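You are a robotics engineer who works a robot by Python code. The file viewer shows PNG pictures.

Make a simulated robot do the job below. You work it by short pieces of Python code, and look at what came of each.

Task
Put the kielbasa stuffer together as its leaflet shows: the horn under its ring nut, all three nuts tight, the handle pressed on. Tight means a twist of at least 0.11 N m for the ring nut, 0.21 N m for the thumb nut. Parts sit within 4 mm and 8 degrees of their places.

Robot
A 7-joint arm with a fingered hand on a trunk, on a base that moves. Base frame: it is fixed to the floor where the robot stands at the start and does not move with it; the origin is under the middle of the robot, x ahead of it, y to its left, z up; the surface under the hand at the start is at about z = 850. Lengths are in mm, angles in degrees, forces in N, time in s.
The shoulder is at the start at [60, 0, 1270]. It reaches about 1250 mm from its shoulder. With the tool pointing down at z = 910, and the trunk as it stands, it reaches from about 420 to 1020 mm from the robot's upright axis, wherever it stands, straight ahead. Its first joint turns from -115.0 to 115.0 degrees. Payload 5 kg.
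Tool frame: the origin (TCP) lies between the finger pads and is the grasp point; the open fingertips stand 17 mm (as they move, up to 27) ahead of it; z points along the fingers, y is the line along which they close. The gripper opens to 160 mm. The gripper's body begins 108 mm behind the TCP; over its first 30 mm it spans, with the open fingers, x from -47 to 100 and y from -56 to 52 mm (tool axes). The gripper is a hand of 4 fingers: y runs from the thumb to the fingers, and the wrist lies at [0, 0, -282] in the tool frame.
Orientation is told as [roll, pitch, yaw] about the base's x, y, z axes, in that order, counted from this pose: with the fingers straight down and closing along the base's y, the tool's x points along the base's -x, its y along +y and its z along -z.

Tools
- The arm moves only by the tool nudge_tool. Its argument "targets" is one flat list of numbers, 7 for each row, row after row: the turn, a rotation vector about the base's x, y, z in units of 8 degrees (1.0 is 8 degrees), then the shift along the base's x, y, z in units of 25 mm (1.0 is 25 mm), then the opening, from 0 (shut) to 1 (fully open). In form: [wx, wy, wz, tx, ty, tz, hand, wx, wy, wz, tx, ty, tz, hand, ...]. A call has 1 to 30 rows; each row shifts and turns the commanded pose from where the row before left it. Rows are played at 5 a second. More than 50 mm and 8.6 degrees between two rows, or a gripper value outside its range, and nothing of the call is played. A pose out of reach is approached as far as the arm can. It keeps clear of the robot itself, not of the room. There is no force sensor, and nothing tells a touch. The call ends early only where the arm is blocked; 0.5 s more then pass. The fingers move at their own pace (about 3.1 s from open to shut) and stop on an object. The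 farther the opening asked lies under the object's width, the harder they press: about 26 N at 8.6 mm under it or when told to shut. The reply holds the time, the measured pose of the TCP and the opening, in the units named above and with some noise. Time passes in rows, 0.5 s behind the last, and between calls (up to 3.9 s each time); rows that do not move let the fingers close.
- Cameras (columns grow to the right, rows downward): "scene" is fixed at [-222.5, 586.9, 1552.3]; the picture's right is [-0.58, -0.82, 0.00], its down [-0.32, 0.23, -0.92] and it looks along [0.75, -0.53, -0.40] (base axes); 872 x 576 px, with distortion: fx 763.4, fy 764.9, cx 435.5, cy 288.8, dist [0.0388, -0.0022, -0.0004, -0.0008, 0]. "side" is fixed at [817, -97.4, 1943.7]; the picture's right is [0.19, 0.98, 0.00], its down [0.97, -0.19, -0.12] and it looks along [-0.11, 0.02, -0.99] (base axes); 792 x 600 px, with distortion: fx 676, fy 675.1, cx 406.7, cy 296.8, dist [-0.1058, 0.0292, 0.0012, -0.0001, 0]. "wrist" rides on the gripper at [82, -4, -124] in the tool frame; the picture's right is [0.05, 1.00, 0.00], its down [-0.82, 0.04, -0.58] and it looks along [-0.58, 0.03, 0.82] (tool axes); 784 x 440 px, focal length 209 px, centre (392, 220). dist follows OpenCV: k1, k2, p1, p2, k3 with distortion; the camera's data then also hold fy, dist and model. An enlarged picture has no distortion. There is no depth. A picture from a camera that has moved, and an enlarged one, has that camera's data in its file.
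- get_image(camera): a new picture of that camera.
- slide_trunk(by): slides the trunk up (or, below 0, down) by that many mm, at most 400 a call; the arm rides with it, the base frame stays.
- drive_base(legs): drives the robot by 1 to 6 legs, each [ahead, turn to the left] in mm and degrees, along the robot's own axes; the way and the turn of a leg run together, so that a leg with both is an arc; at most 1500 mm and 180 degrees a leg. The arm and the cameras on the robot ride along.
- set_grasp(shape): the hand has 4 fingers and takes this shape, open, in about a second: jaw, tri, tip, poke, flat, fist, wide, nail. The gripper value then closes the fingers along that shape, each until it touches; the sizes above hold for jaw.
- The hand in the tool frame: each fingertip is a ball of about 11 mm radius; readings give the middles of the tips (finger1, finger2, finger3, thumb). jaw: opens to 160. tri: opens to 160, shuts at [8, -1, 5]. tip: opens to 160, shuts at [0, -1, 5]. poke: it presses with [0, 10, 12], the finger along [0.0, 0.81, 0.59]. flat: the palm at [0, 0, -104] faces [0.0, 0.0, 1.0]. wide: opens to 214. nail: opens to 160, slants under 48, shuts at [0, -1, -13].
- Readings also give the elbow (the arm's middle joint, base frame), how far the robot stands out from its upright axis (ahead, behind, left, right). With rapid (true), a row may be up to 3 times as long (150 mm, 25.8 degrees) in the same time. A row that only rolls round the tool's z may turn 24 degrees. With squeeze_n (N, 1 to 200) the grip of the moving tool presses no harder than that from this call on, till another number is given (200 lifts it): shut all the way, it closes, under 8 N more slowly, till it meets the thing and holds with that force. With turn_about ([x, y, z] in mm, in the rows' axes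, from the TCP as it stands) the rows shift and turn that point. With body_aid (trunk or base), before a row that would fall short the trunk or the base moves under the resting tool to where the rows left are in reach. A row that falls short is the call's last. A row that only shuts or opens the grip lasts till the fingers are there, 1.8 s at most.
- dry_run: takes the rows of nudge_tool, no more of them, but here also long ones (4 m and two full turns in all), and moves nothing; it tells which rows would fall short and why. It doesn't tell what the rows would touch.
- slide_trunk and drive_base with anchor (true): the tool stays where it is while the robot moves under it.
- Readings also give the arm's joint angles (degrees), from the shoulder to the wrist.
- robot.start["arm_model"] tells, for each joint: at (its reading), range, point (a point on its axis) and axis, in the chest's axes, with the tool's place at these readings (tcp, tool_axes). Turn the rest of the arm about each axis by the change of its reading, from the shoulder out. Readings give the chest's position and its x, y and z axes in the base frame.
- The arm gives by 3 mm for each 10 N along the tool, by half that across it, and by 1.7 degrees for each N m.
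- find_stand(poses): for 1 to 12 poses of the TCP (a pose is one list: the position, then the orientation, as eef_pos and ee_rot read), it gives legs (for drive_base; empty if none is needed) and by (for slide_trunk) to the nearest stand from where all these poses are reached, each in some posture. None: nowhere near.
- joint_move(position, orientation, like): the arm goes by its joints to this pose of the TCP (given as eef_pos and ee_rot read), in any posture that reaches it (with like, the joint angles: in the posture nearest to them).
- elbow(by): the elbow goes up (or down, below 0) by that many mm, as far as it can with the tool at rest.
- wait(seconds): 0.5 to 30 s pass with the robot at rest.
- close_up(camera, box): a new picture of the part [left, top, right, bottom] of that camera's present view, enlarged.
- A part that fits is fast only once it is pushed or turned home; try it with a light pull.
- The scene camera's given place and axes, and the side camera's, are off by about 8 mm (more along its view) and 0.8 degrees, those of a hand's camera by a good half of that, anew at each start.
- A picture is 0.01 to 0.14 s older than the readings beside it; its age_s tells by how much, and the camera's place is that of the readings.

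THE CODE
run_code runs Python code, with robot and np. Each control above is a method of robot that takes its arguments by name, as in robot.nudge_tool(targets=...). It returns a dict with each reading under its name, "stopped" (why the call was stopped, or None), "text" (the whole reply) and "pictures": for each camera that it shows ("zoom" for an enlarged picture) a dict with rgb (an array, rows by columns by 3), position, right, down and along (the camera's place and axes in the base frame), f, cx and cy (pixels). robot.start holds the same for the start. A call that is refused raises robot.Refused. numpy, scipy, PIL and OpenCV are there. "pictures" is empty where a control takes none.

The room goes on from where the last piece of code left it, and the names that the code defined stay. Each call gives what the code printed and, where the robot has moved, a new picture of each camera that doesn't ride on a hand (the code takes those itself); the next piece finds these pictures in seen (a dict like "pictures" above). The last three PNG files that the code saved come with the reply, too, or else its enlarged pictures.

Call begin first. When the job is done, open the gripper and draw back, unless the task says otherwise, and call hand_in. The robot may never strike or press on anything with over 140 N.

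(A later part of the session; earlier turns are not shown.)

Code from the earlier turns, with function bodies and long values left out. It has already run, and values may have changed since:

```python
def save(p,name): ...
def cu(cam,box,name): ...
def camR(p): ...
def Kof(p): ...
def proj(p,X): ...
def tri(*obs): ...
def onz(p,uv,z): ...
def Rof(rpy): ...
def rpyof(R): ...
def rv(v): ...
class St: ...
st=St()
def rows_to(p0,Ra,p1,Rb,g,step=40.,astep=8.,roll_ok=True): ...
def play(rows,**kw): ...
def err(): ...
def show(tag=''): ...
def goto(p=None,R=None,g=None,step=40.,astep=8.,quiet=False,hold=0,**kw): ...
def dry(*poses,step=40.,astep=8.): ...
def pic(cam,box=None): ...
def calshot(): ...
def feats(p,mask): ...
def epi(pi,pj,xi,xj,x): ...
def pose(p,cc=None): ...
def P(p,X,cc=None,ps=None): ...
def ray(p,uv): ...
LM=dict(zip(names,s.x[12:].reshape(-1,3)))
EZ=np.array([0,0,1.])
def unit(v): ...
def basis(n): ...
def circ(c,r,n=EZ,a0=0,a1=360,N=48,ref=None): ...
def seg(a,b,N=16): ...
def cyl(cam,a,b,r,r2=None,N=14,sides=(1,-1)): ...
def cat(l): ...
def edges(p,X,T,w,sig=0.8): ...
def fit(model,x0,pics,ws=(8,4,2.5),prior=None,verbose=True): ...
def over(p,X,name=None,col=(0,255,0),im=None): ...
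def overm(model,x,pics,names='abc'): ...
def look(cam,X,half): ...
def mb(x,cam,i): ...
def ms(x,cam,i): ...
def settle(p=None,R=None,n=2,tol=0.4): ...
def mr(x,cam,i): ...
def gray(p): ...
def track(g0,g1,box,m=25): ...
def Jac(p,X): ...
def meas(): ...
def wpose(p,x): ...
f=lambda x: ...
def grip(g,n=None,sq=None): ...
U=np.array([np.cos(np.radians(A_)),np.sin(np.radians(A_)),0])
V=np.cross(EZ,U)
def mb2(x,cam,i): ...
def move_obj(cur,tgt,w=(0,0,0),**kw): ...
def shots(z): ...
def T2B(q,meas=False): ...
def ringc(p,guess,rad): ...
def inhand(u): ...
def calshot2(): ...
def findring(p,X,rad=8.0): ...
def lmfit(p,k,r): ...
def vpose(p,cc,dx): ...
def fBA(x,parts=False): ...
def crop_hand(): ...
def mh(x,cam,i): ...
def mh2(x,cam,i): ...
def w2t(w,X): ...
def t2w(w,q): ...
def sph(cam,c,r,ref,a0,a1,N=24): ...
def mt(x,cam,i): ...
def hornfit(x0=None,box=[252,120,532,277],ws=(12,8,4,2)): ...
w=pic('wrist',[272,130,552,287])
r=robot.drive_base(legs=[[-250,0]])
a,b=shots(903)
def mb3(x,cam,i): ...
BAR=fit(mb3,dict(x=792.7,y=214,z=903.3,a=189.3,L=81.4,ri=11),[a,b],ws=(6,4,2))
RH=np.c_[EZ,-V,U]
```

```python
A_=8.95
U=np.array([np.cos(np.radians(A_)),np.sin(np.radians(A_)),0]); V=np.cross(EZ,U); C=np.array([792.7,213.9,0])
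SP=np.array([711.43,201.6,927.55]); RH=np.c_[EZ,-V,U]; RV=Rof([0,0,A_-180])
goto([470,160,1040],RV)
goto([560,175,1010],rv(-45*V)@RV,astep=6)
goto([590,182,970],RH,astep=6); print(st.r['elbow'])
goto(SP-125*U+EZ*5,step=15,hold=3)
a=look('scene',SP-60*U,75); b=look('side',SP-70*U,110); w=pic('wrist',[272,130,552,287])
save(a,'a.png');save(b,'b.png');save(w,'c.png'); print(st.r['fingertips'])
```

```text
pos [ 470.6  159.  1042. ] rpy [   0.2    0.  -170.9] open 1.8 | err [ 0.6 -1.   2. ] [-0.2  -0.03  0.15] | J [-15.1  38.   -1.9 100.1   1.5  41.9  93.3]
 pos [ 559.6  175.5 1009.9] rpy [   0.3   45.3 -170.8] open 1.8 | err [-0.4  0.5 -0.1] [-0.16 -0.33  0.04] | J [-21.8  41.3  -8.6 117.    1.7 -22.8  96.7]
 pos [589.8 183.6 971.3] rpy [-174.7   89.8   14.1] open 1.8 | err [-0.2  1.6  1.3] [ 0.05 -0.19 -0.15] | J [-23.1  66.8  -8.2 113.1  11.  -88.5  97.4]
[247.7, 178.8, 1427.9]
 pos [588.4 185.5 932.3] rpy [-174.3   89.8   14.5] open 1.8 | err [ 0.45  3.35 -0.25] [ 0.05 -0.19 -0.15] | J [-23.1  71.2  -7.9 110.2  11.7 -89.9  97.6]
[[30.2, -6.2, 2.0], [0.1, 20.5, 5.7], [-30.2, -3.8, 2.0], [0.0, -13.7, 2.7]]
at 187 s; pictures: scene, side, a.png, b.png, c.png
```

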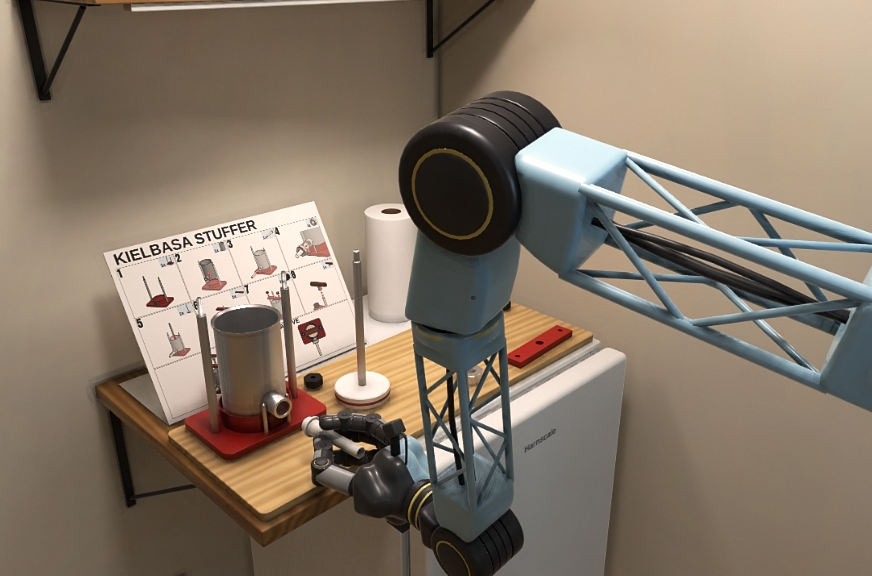

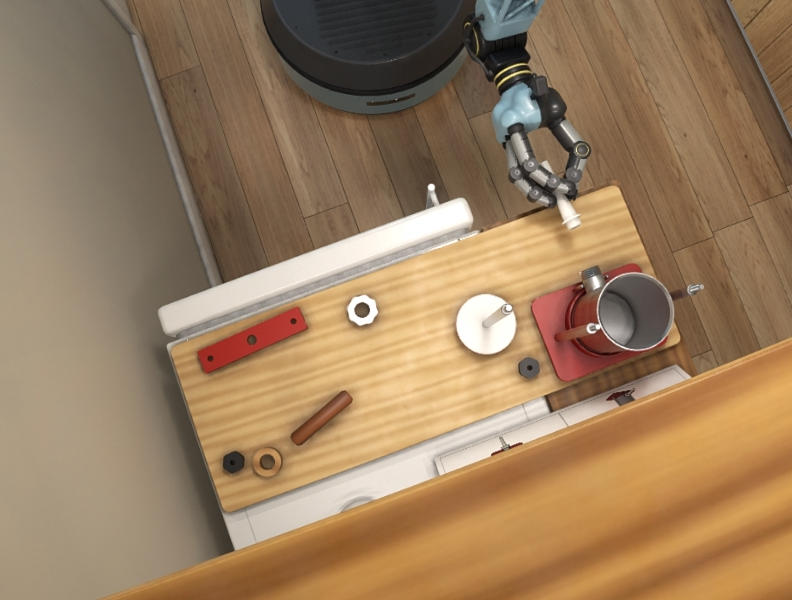

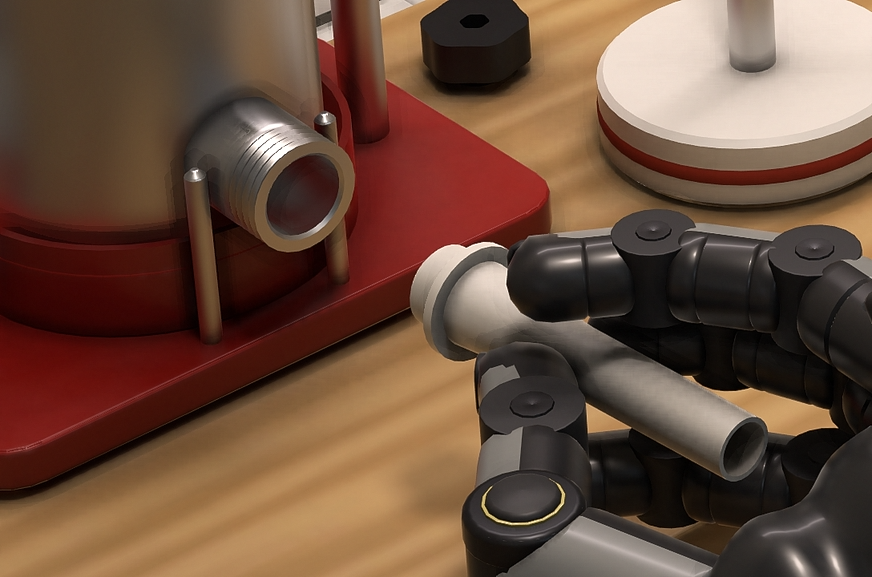

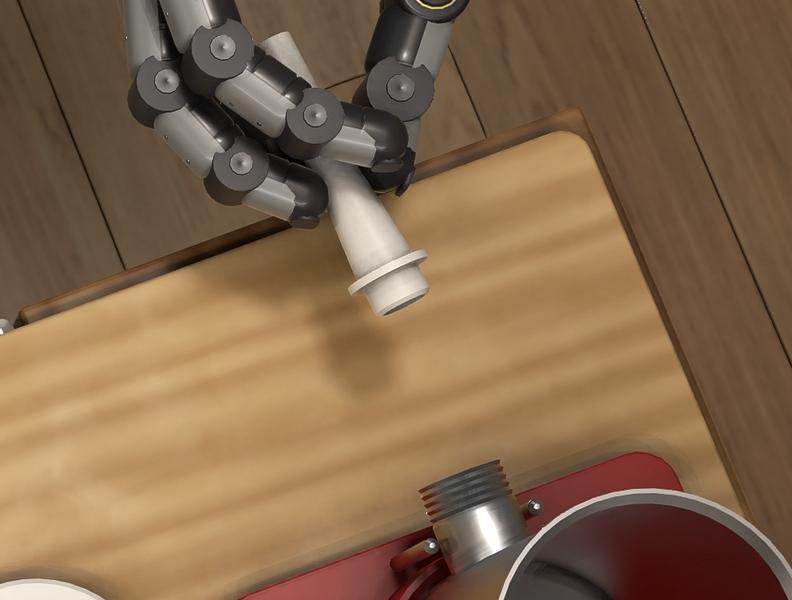

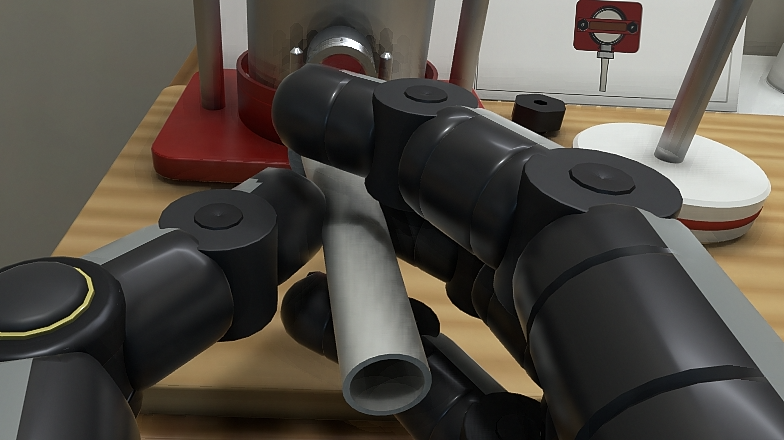

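```python
def axis(az,el): az,el=np.radians([az,el]); return np.array([np.cos(el)*np.cos(az),np.cos(el)*np.sin(az),np.sin(el)])
def mh3(x,cam,i):
    c=np.array([x['x'],x['y'],x['z']]); d=axis(x['az'],x['el']); n=-d   # c: flange face toward the spout, d toward the plug
    l=[cyl(cam,c+n*7,c+n*24,11.1,9.75,N=10),cyl(cam,c+d*4,c+d*9,x['rp'],N=4)]
    if i==0:
        l+=[circ(c+n*100,6.8,n=n,N=24),cyl(cam,c+n*66,c+n*96,8.45,8.4),circ(c+n*3,15.5,n=n,ref=cam-c,a0=-100,a1=130,N=30),circ(c,15.5,n=n,ref=cam-c,a0=-70,a1=70,N=20),circ(c+d*x['lp'],x['rp'],n=n,ref=cam-c,a0=-70,a1=70,N=14)]
    if i==1:
        l+=[cyl(cam,c+n*86,c+n*98,8.4,N=6),circ(c+n*100,8.4,n=n,ref=cam-c,a0=-70,a1=70,N=10),circ(c+n*3,15.5,n=n,ref=cam-c,a0=-80,a1=80,N=20),circ(c,15.5,n=n,ref=cam-c,a0=-80,a1=80,N=20)]
    return cat(l)
f0=tri((a,(470,302)),(b,(388,273))); t0=tri((a,(743,448)),(b,(275,36))); print(f0,t0)
d=unit(f0[0]-t0[0]); c=t0[0]+d*100
HN=fit(mh3,dict(x=c[0],y=c[1],z=c[2],az=np.degrees(np.arctan2(d[1],d[0])),el=np.degrees(np.arcsin(d[2])),rp=10.5,lp=11),[a,b],ws=(6,4,2)); overm(mh3,HN,[a,b],'ab')
```

```text
(array([632.25, 191.69, 934.11]), [0.4, 0.4]) (array([534.79, 168.9 , 936.72]), [0.4, 0.4])
{'x': 633.45, 'y': 191.52, 'z': 934.33, 'az': 13.94, 'el': -0.31, 'rp': 10.89, 'lp': 10.93} med res 0.25 n 225
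at 187 s; pictures: a.png, b.png
```

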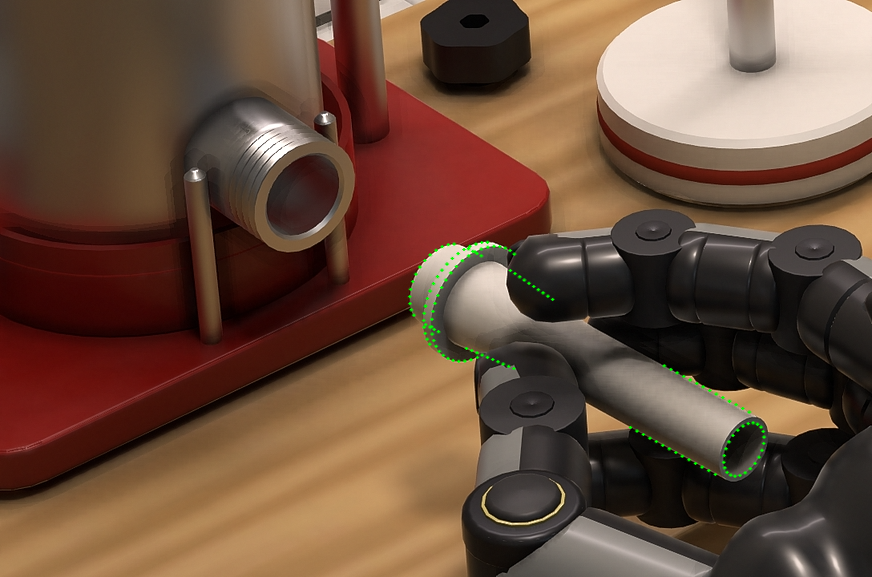

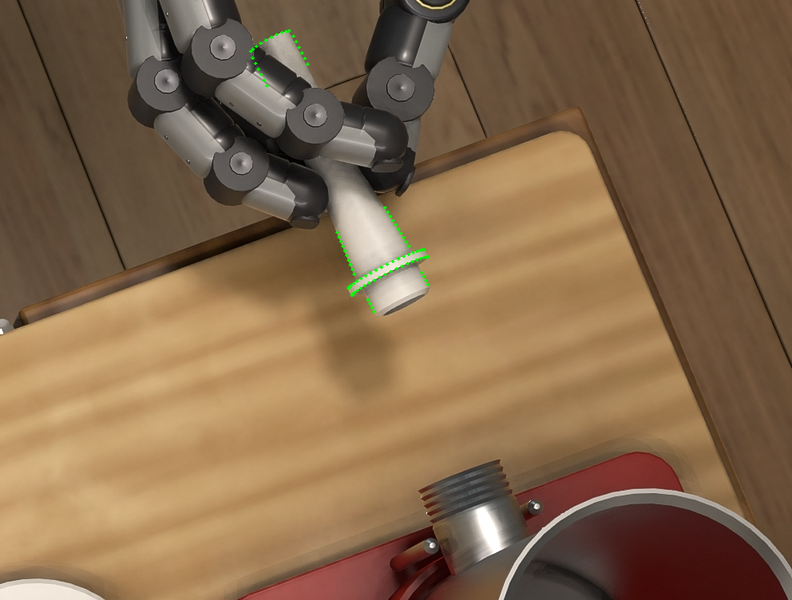

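```python
def align(d0,d1):
    w=np.cross(d0,d1); s=np.linalg.norm(w); return np.degrees(np.arcsin(s))*w/max(s,1e-12)
def hpos(x): return np.array([x['x'],x['y'],x['z']]),axis(x['az'],x['el'])
def rel(c): e=np.array(c)-SP; return np.array([e@U,e@V,e[2]])
def hmeas(c,d=None,names='ab'):
    d=U if d is None else d
    st.r=robot.wait(seconds=0.5)
    a=look('scene',c-40*U,62); b=look('side',c-40*U,78)
    x=fit(mh3,dict(x=c[0],y=c[1],z=c[2],az=np.degrees(np.arctan2(d[1],d[0])),el=np.degrees(np.arcsin(d[2])),rp=10.85,lp=11),[a,b],ws=(10,6,4,2),prior=dict(rp=.01,lp=.01)); overm(mh3,x,[a,b],names)
    print('flange rel. to mouth (along, left, up)',rel(hpos(x)[0])); return x,a,b
c,d=hpos(HN)
move_obj(c,SP-45*U,align(d,U),step=10,astep=2); 
goto(st.p+27*U,step=6,hold=2)
HN,a,b=hmeas(SP-18*U)
```

```text
pos [620.  190.9 925.8] rpy [168.   89.6  -8.1] open 1.8 | err [-0.85  1.67  0.28] [-0.09 -0.09 -0.06] | J [-23.5  72.4  -6.3 104.4  17.7 -85.5  94.6]
 pos [646.7 195.  925. ] rpy [167.8  89.5  -8.3] open 1.8 | err [-0.82  1.57 -0.52] [-0.11 -0.19 -0.06] | J [-22.9  73.   -6.3 100.7  17.2 -82.5  93.8]
{'x': 692.73, 'y': 197.93, 'z': 926.94, 'az': 9.0, 'el': -0.17, 'rp': 10.85, 'lp': 11.0} med res 0.27 n 218
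flange rel. to mouth (along, left, up) [-19.04  -0.72  -0.61]
at 190 s; pictures: scene, side, a.png, b.png
```

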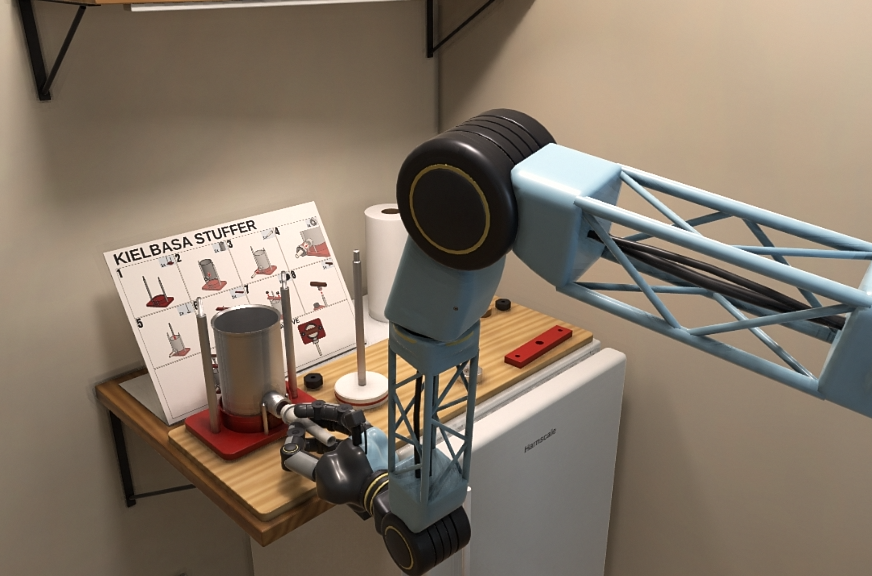

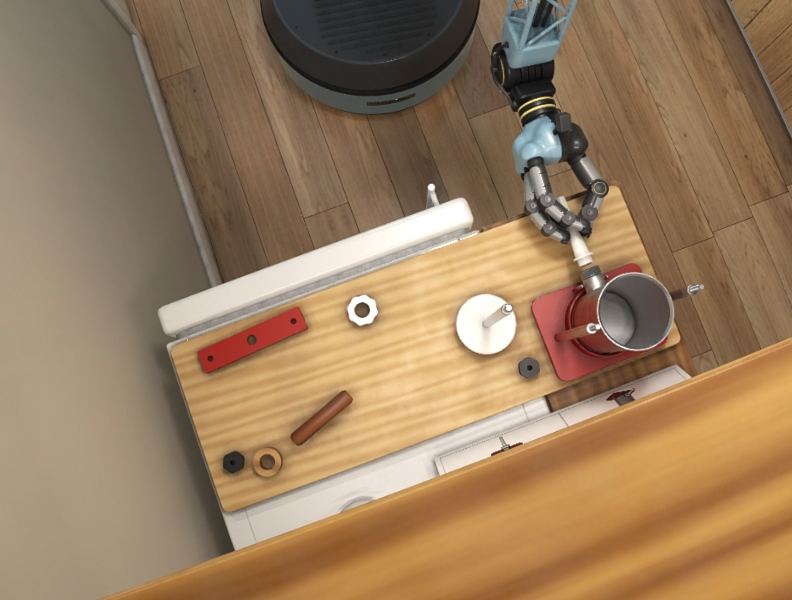

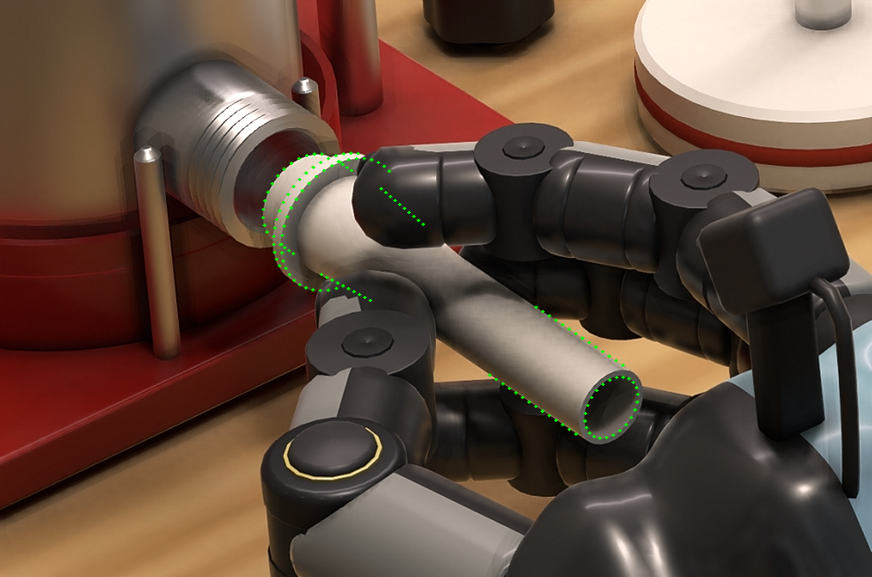

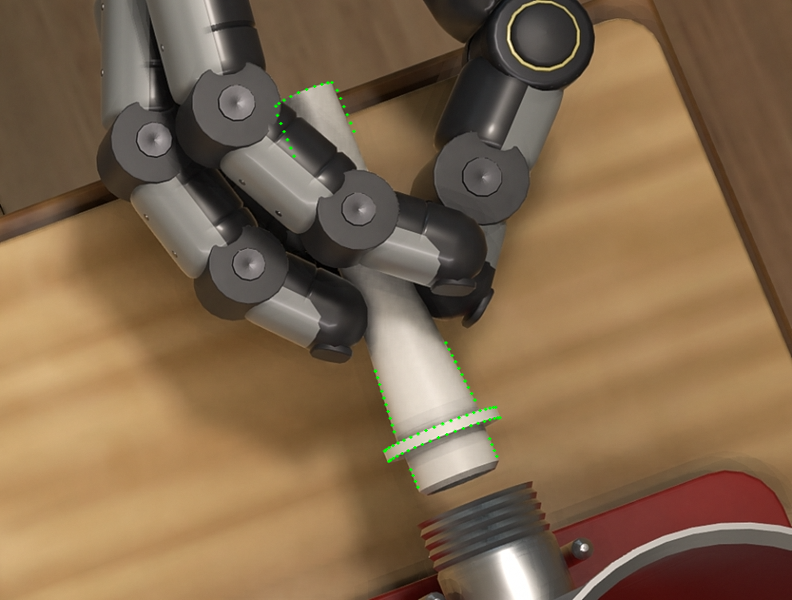

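```python
goto(st.p+5*U+0.7*V+0.6*EZ,step=2.5,hold=1,quiet=True)
HN,a,b=hmeas(SP-14*U,names='--')
e=rel(hpos(HN)[0])
goto(st.p+7*U-e[1]*V*0.7-e[2]*EZ*0.7,step=1.5,hold=1)
HN,a,b=hmeas(SP-7*U)
```

```text
{'x': 698.17, 'y': 199.28, 'z': 927.52, 'az': 8.99, 'el': -0.18, 'rp': 10.85, 'lp': 11.0} med res 0.25 n 217
flange rel. to mouth (along, left, up) [-13.46  -0.23  -0.03]
 pos [659.5 197.  927. ] rpy [167.7  89.5  -8.2] open 1.8 | err [0.26 0.86 0.86] [-0.11 -0.19  0.14] | J [-22.6  73.2  -6.2  99.   17.  -81.1  93.3]
{'x': 704.58, 'y': 199.87, 'z': 928.13, 'az': 9.22, 'el': 0.23, 'rp': 10.85, 'lp': 11.0} med res 0.3 n 214
flange rel. to mouth (along, left, up) [-7.04 -0.64  0.58]
at 194 s; pictures: scene, side, a.png, b.png
```

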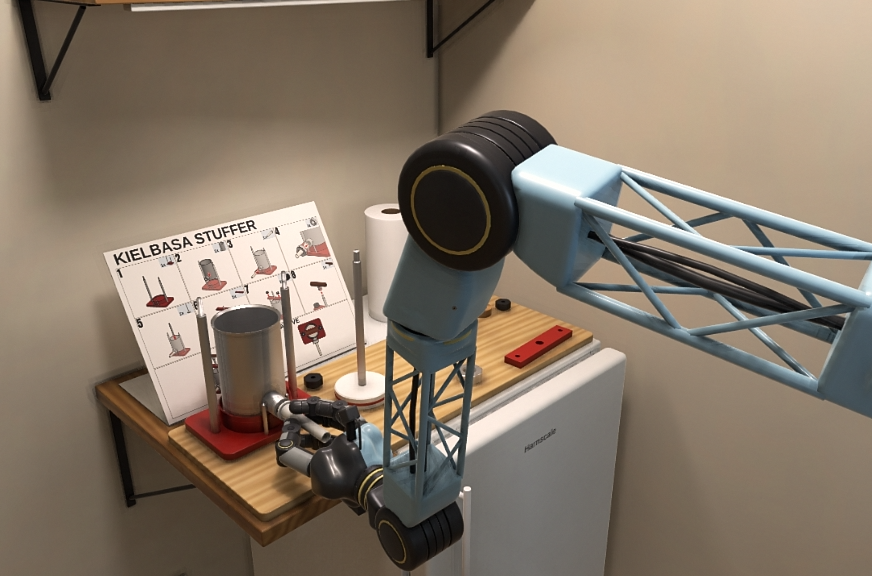

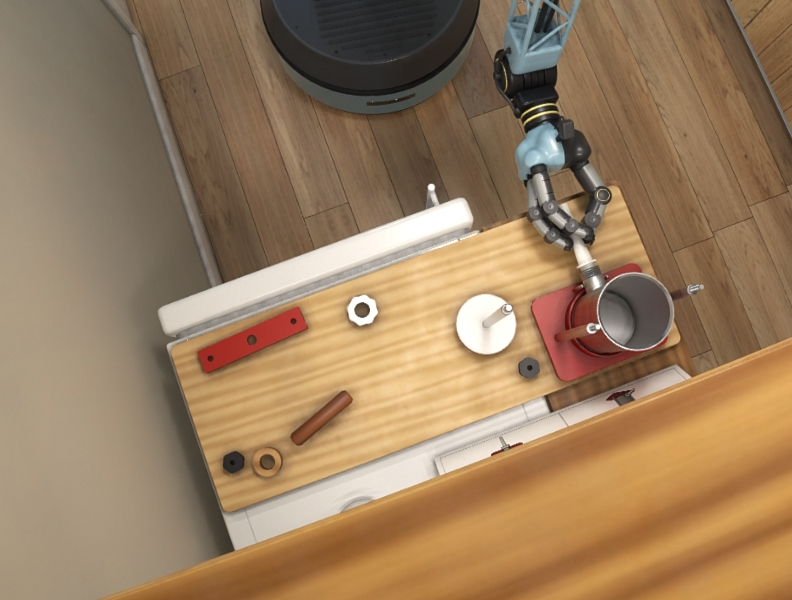

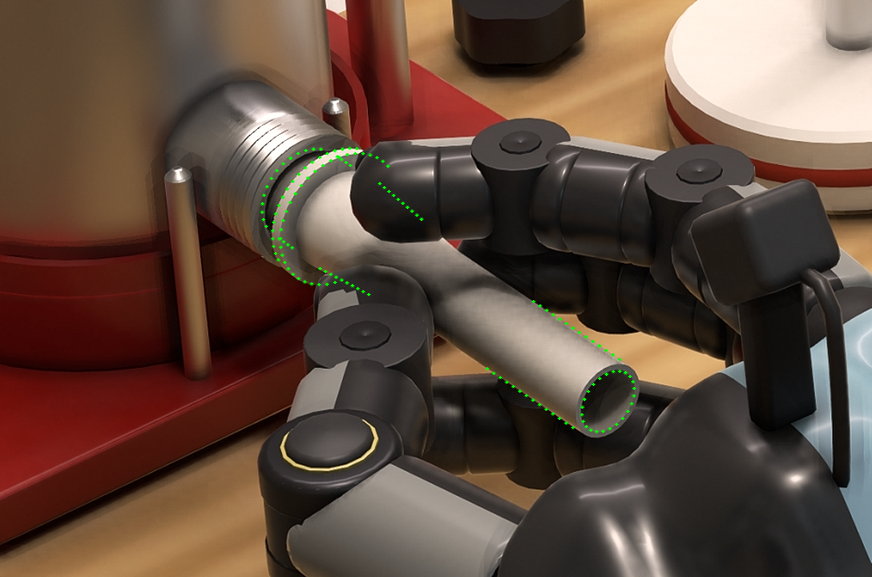

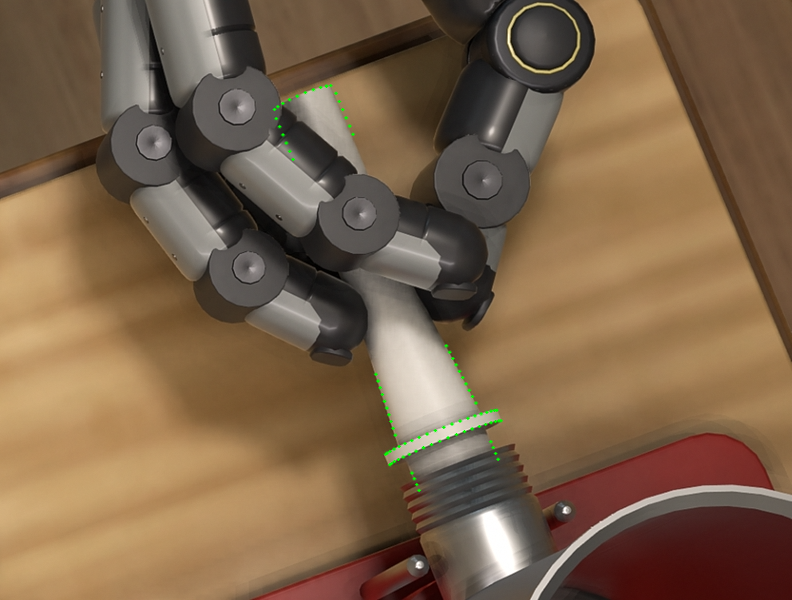

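```python
goto(st.p+6.5*U+0.3*V-0.3*EZ,step=1.5,hold=1)
HN,a,b=hmeas(SP-1*U,names='--')
goto(st.p+3*U,step=1,hold=2)
HN,a,b=hmeas(SP-0*U); print(st.r['fingertips'])
```

```text
pos [666.  198.7 925.5] rpy [169.3  89.5  -6.7] open 1.8 | err [ 0.39  1.25 -0.34] [-0.09 -0.19  0.04] | J [-22.4  73.5  -6.2  97.9  17.  -80.3  93. ]
{'x': 711.54, 'y': 201.57, 'z': 928.26, 'az': 8.85, 'el': 0.96, 'rp': 10.85, 'lp': 11.0} med res 0.26 n 202
flange rel. to mouth (along, left, up) [ 0.1  -0.05  0.71]
 pos [666.4 199.7 925.9] rpy [168.1  89.4  -8.1] open 2.4 | err [-2.18  1.78  0.06] [-0.12 -0.29 -0.16] | J [-22.4  73.6  -6.1  97.6  17.  -80.2  92.9]
{'x': 712.32, 'y': 201.9, 'z': 928.25, 'az': 8.54, 'el': 1.07, 'rp': 10.85, 'lp': 11.0} med res 0.25 n 201
flange rel. to mouth (along, left, up) [0.93 0.16 0.7 ]
[[30.2, -6.2, 2.0], [0.1, 20.5, 5.7], [-30.2, -3.8, 2.0], [0.0, -13.7, 2.7]]
at 197 s; pictures: scene, side, a.png, b.png
```

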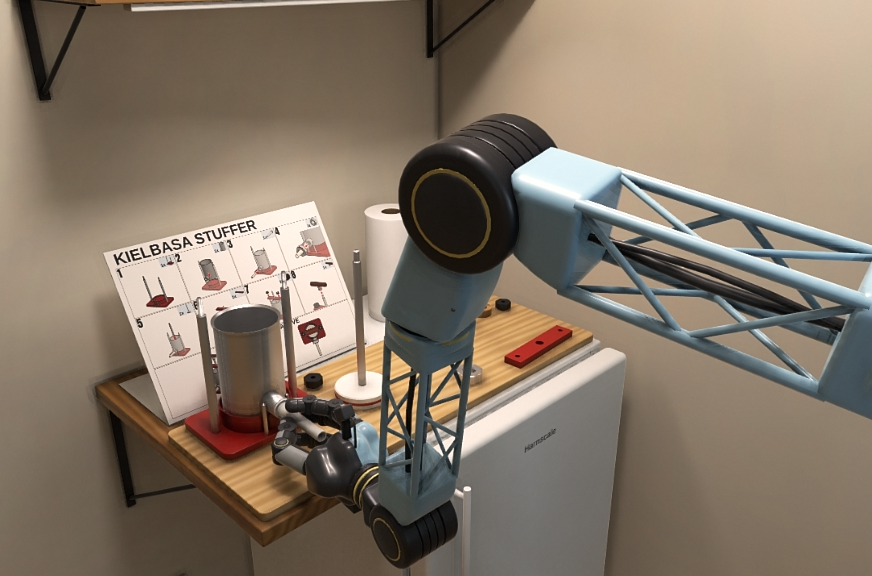

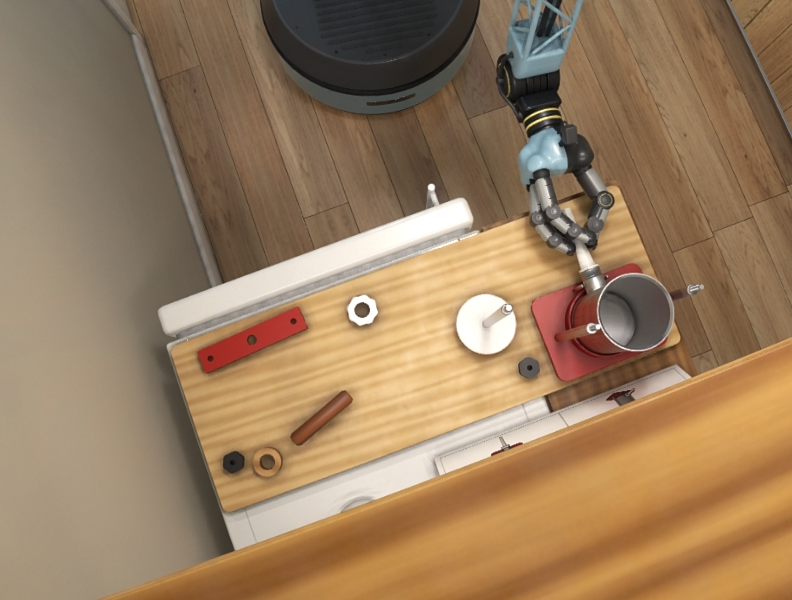

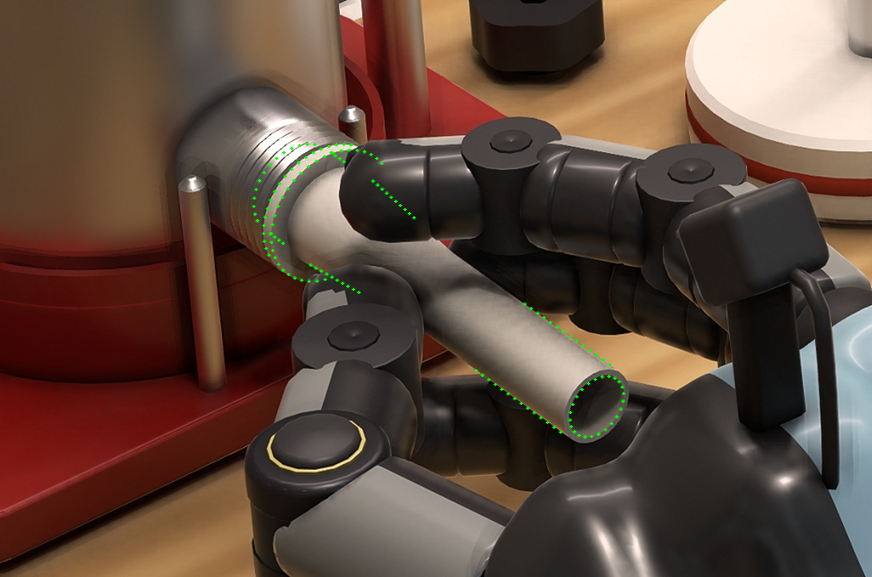

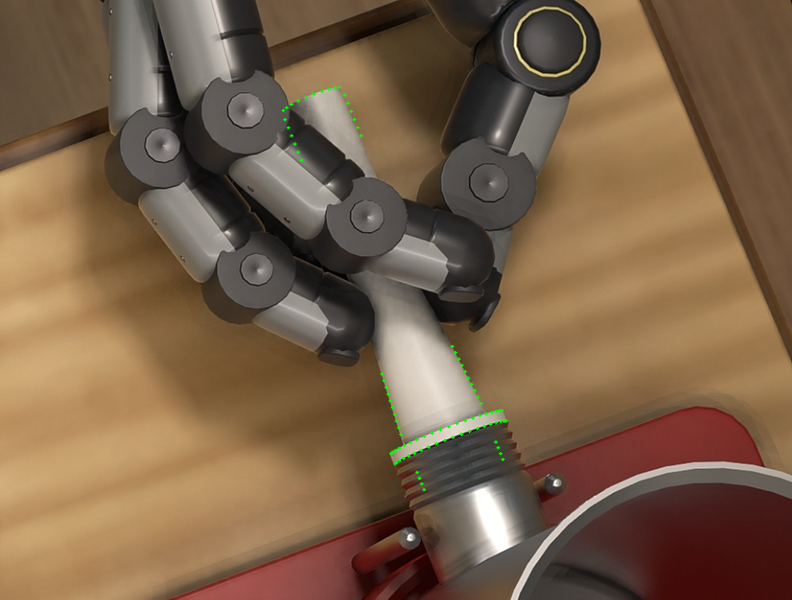

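```python
goto(st.p-1.5*U,step=1,quiet=True)
def mid():
    t=np.array(st.r['fingertips']); return (t[1,1]+t[3,1])/2
m0=mid()
for sq in (13,7,3):
    goto(st.p+st.R[:,1]*1.0,hold=3,quiet=True,squeeze_n=sq); print(sq,st.r['opening'],st.r['fingertips'])
    HN,a,b=hmeas(SP+0.5*U,names='--')
```

```text
13 1.2 [[29.7, -4.1, 3.1], [0.1, 20.5, 5.7], [-29.8, -1.7, 2.6], [0.4, -14.1, 3.6]]
{'x': 712.47, 'y': 201.9, 'z': 928.52, 'az': 8.81, 'el': 0.92, 'rp': 10.85, 'lp': 11.0} med res 0.25 n 203
flange rel. to mouth (along, left, up) [1.07 0.13 0.97]
7 1.8 [[30.4, -0.1, 4.4], [0.1, 18.7, 7.1], [-30.4, 1.9, 5.3], [0.0, -16.0, 4.0]]
{'x': 712.44, 'y': 201.78, 'z': 928.46, 'az': 8.64, 'el': 0.63, 'rp': 10.85, 'lp': 11.0} med res 0.26 n 201
flange rel. to mouth (along, left, up) [1.03 0.02 0.91]
3 2.4 [[29.8, 1.3, 5.7], [0.0, 18.9, 5.2], [-30.1, 3.0, 5.1], [-0.5, -16.8, 4.8]]
{'x': 712.48, 'y': 201.67, 'z': 928.45, 'az': 8.73, 'el': 0.42, 'rp': 10.85, 'lp': 11.0} med res 0.25 n 204
flange rel. to mouth (along, left, up) [ 1.05 -0.09  0.9 ]
at 202 s; pictures: scene, side, 470_zoom.png, 473_zoom.png, 474_zoom.png
```

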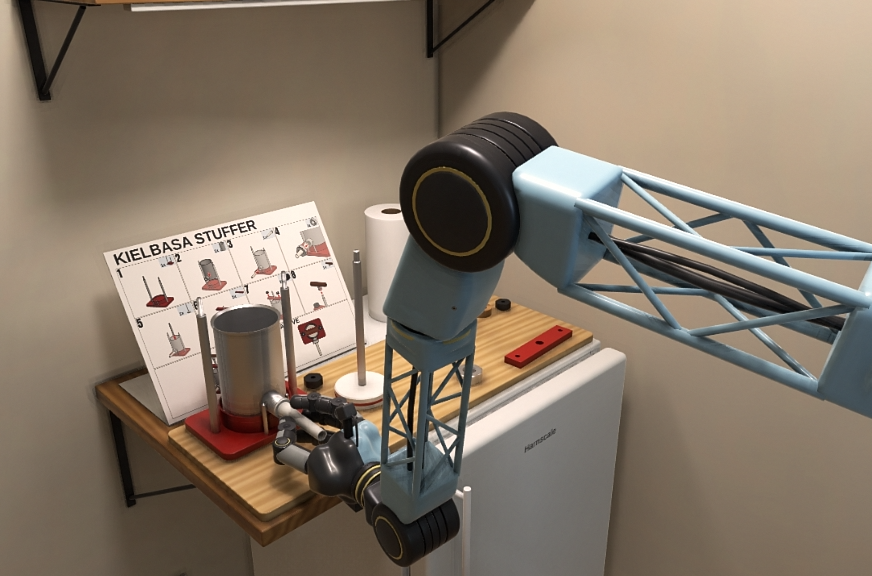

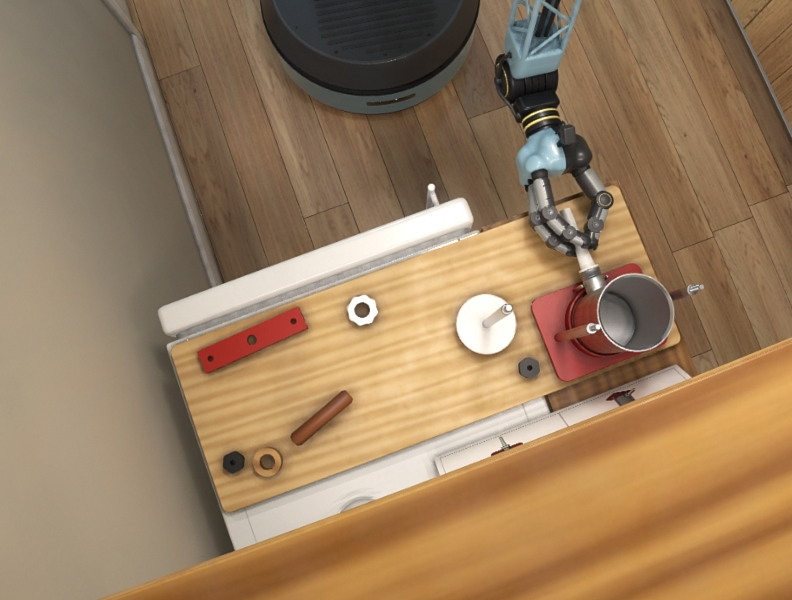

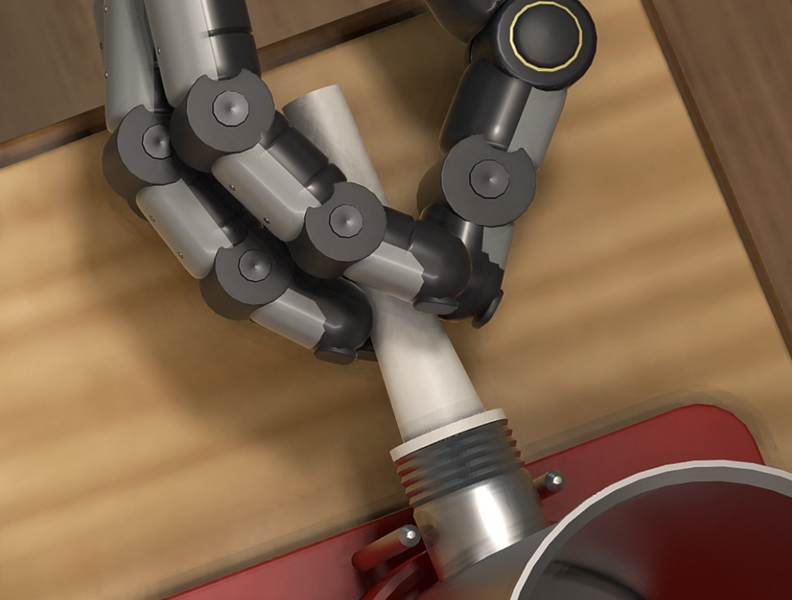

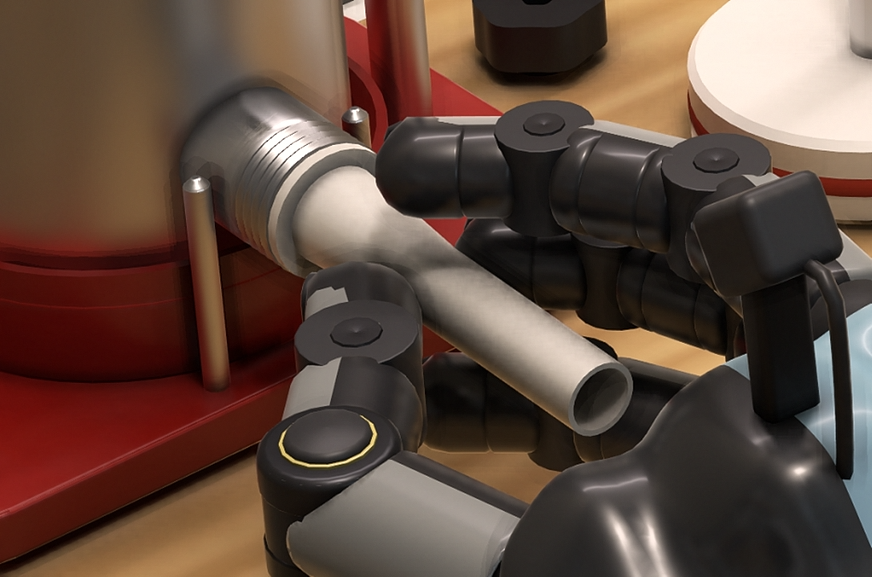

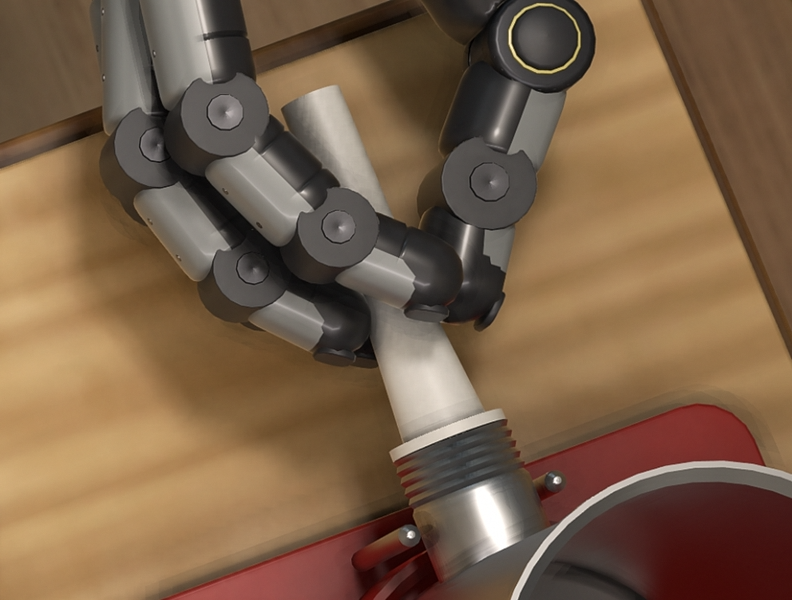

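```python
grip(50/160,4)
HN,a,b=hmeas(SP+0.5*U,names='--')
e=rel(hpos(HN)[0])
if abs(e[0])<2 and abs(HN['el'])<4:
    goto(st.p-100*U,step=12,hold=2)
    HN,a,b=hmeas(SP+0.5*U)
```

```text
open 50.0 tips [[30.0, 35.0, 6.0], [-0.8, 36.0, 5.9], [-30.0, 35.1, 6.8], [-0.1, -37.6, 4.9]]
{'x': 712.46, 'y': 201.58, 'z': 928.54, 'az': 8.86, 'el': -0.36, 'rp': 10.85, 'lp': 11.0} med res 0.26 n 221
flange rel. to mouth (along, left, up) [ 1.01 -0.18  0.99]
 pos [568.1 180.7 927.1] rpy [165.9  89.6 -10.1] open 50.0 | err [-0.42  1.57  1.26] [-0.11 -0.09  0.04] | J [-23.9  71.7  -5.4 111.5  18.3 -91.7  95.8]
{'x': 712.47, 'y': 201.57, 'z': 928.54, 'az': 8.87, 'el': -0.33, 'rp': 10.85, 'lp': 11.0} med res 0.27 n 222
flange rel. to mouth (along, left, up) [ 1.02 -0.19  0.99]
at 208 s; pictures: scene, side, a.png, b.png
```

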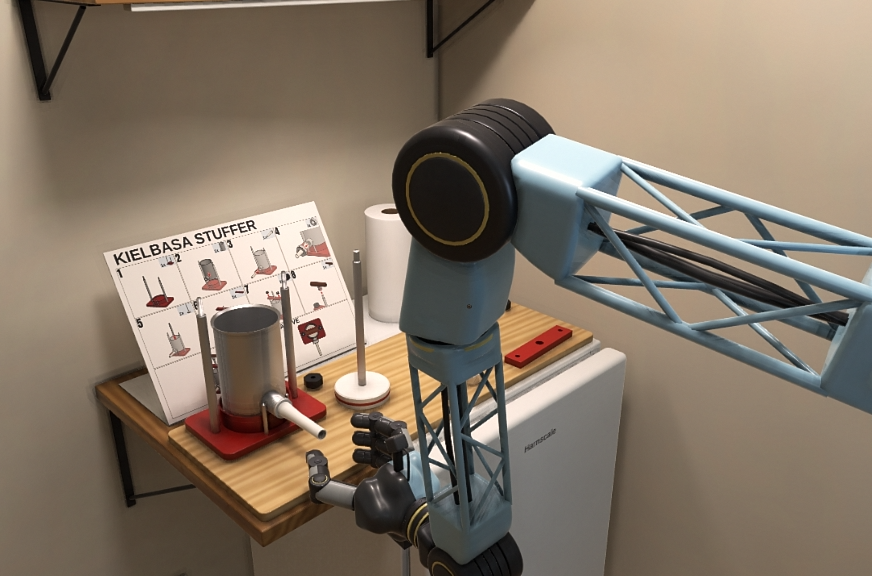

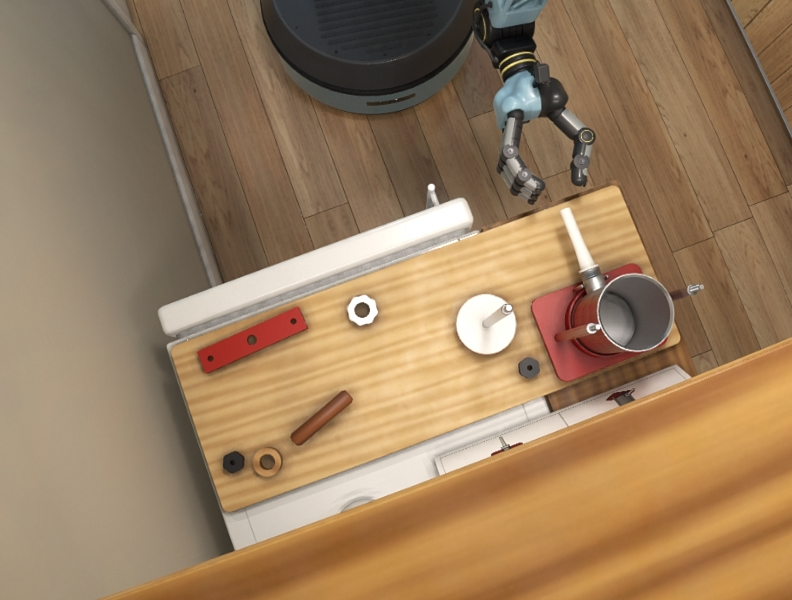

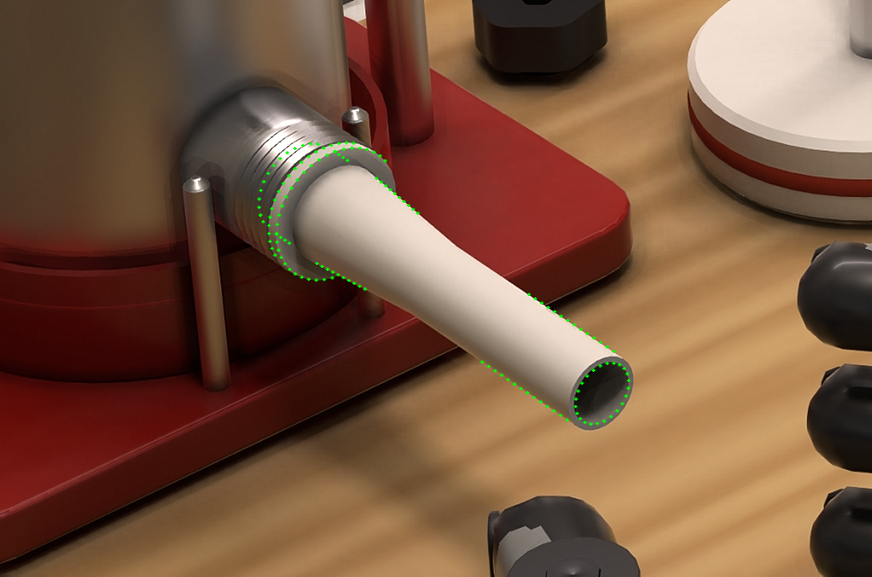

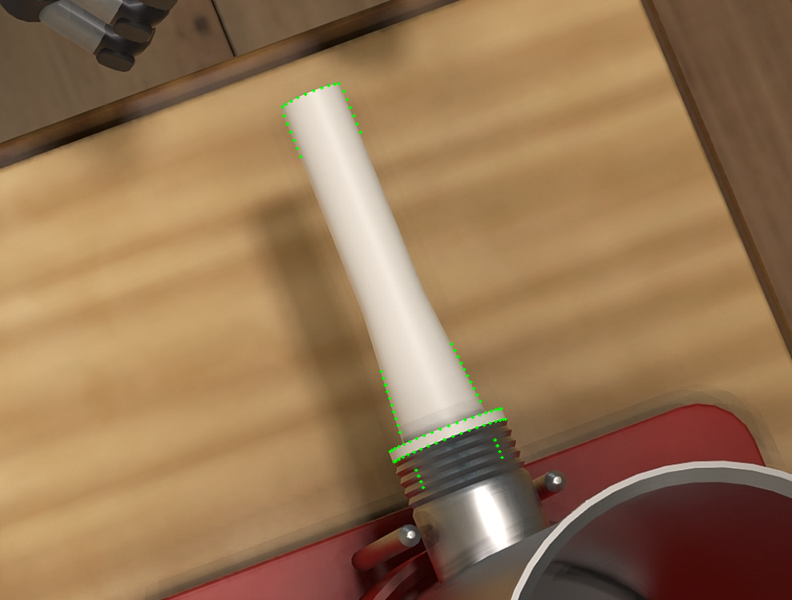

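```python
SP=np.array([HN['x'],HN['y'],HN['z']]); UH=axis(HN['az'],HN['el']); print(SP,UH)
goto([560,178,990],RH,astep=6,quiet=True)
goto([550,170,1020],rv(-45*V)@RV,astep=6)
goto([500,120,1050],RV,astep=6)
rc=LM['ring'].copy()
dry(([600,-150,1000],RV),(rc+EZ*60,RV),(rc+EZ*0,RV))
goto([580,-150,1010],RV,g=62/160)
a=look('scene',rc-EZ*8,40); b=look('side',rc,45); save(a,'a.png'); save(b,'b.png')
```

```text
[712.47 201.57 928.54] [ 0.99  0.15 -0.01]
 pos [ 548.6  171.4 1020.4] rpy [  -0.1   45.2 -171.2] open 49.8 | err [-1.4  1.4  0.4] [ 0.1  -0.19 -0.08] | J [-21.   39.5  -7.8 118.7   2.1 -22.8  95.9]
 pos [ 499.1  122.9 1051.9] rpy [   0.3    0.4 -171.1] open 49.8 | err [-0.9  2.9  1.9] [-0.23 -0.44 -0.05] | J [-9.3 38.8  1.2 96.6 -1.5 44.2 92.3]
every row is in reach
fingertips at the last pose, as now bent (base frame): [[736.0, -179.0, 880.0], [707.0, -185.0, 880.0], [677.0, -188.0, 880.0], [695.0, -111.0, 882.0]]
 pos [ 580.  -149.4 1010.5] rpy [  -0.2    0.  -171. ] open 61.4 | err [0.  0.6 0.5] [0.2  0.03 0.05] | J [11.6 49.7  0.9 80.8 -0.8 49.5 70.5]
at 215 s; pictures: scene, side, a.png, b.png
```

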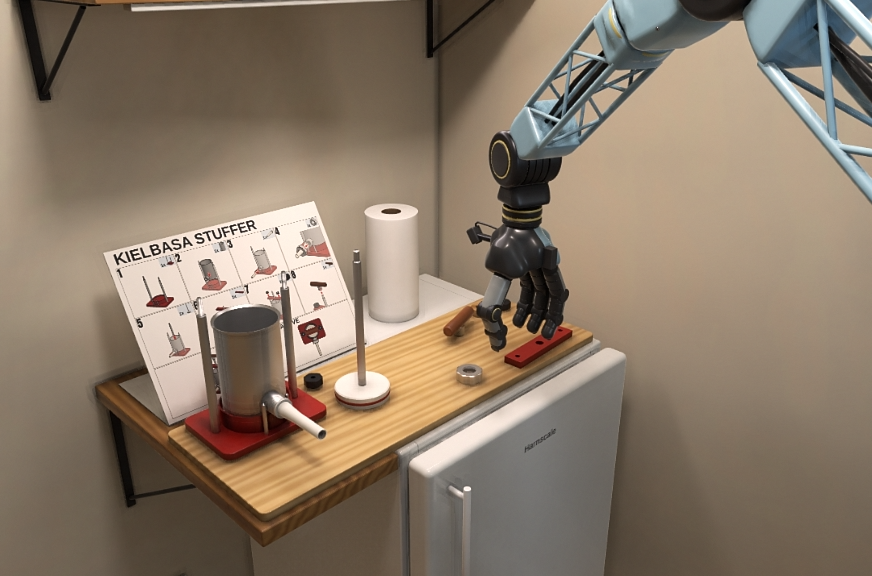

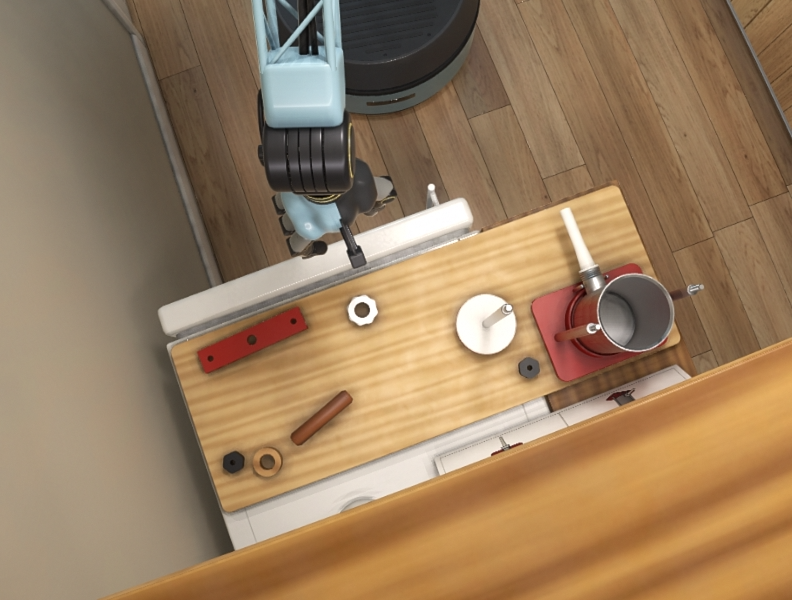

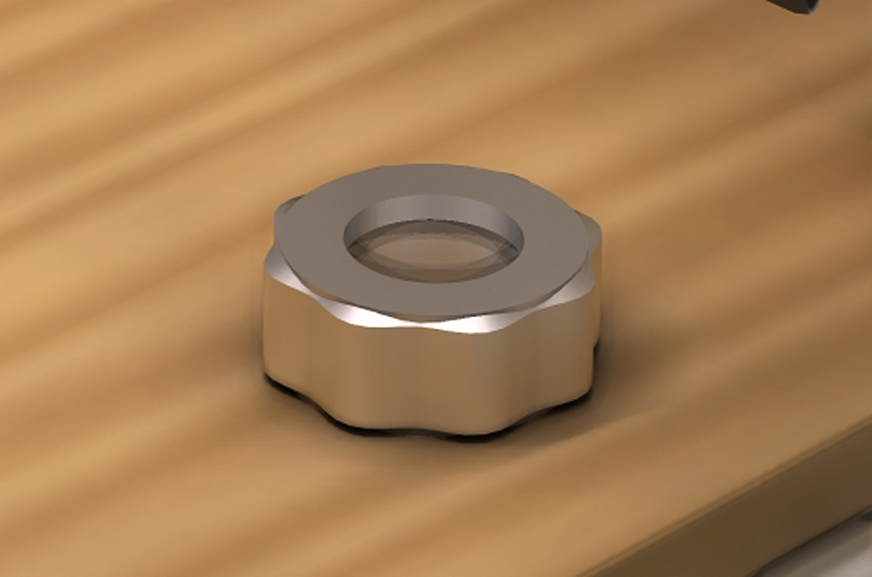

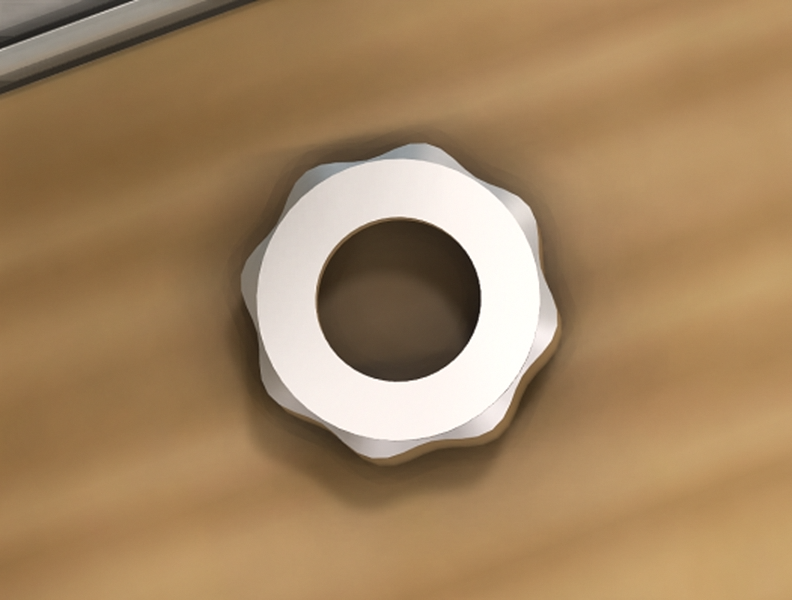

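```python
def mrn(x,cam,i):
    c=np.array([x['x'],x['y'],x['z']]); l=[circ(c,x['ri'],N=40),circ(c,x['ro'],N=48)]
    if i==0: l.append(circ(c-EZ*x['t'],x['ri'],ref=cam-c,a0=130,a1=230,N=14))
    return cat(l)
RN=fit(mrn,dict(x=rc[0],y=rc[1],z=rc[2],ri=12.4,ro=21.3,t=3.5),[a,b],ws=(6,4,2.5))
rc=np.array([RN['x'],RN['y'],RN['z']])
for uv in [(424,143),(527,201),(557,322),(497,431),(378,459),(268,398),(241,279),(302,172)]:
    X=onz(b,uv,rc[2]-2)-rc; print(round(np.hypot(*X[:2]),1),round(np.degrees(np.arctan2(X[1],X[0]))%45,1),end=' | ')
o,v=ray(a,(478,436)); Xl=rc+24*axis(np.degrees(np.arctan2(*(onz(a,(478,333),rc[2]-2)-rc)[[1,0]])),0); t=(Xl[:2]-o[:2])@v[:2]/(v[:2]@v[:2]); print('bottom z',(o+v*t)[2])
```

```text
{'x': 700.94, 'y': -150.69, 'z': 885.15, 'ri': 12.49, 'ro': 21.48, 't': 3.99} med res 0.25 n 190
24.4 25.3 | 24.6 27.0 | 24.3 26.0 | 25.0 25.9 | 24.4 26.8 | 24.7 25.9 | 24.3 26.1 | 24.7 26.1 | bottom z 867.3715321245071
at 215 s; pictures: none, as the robot has not moved
```

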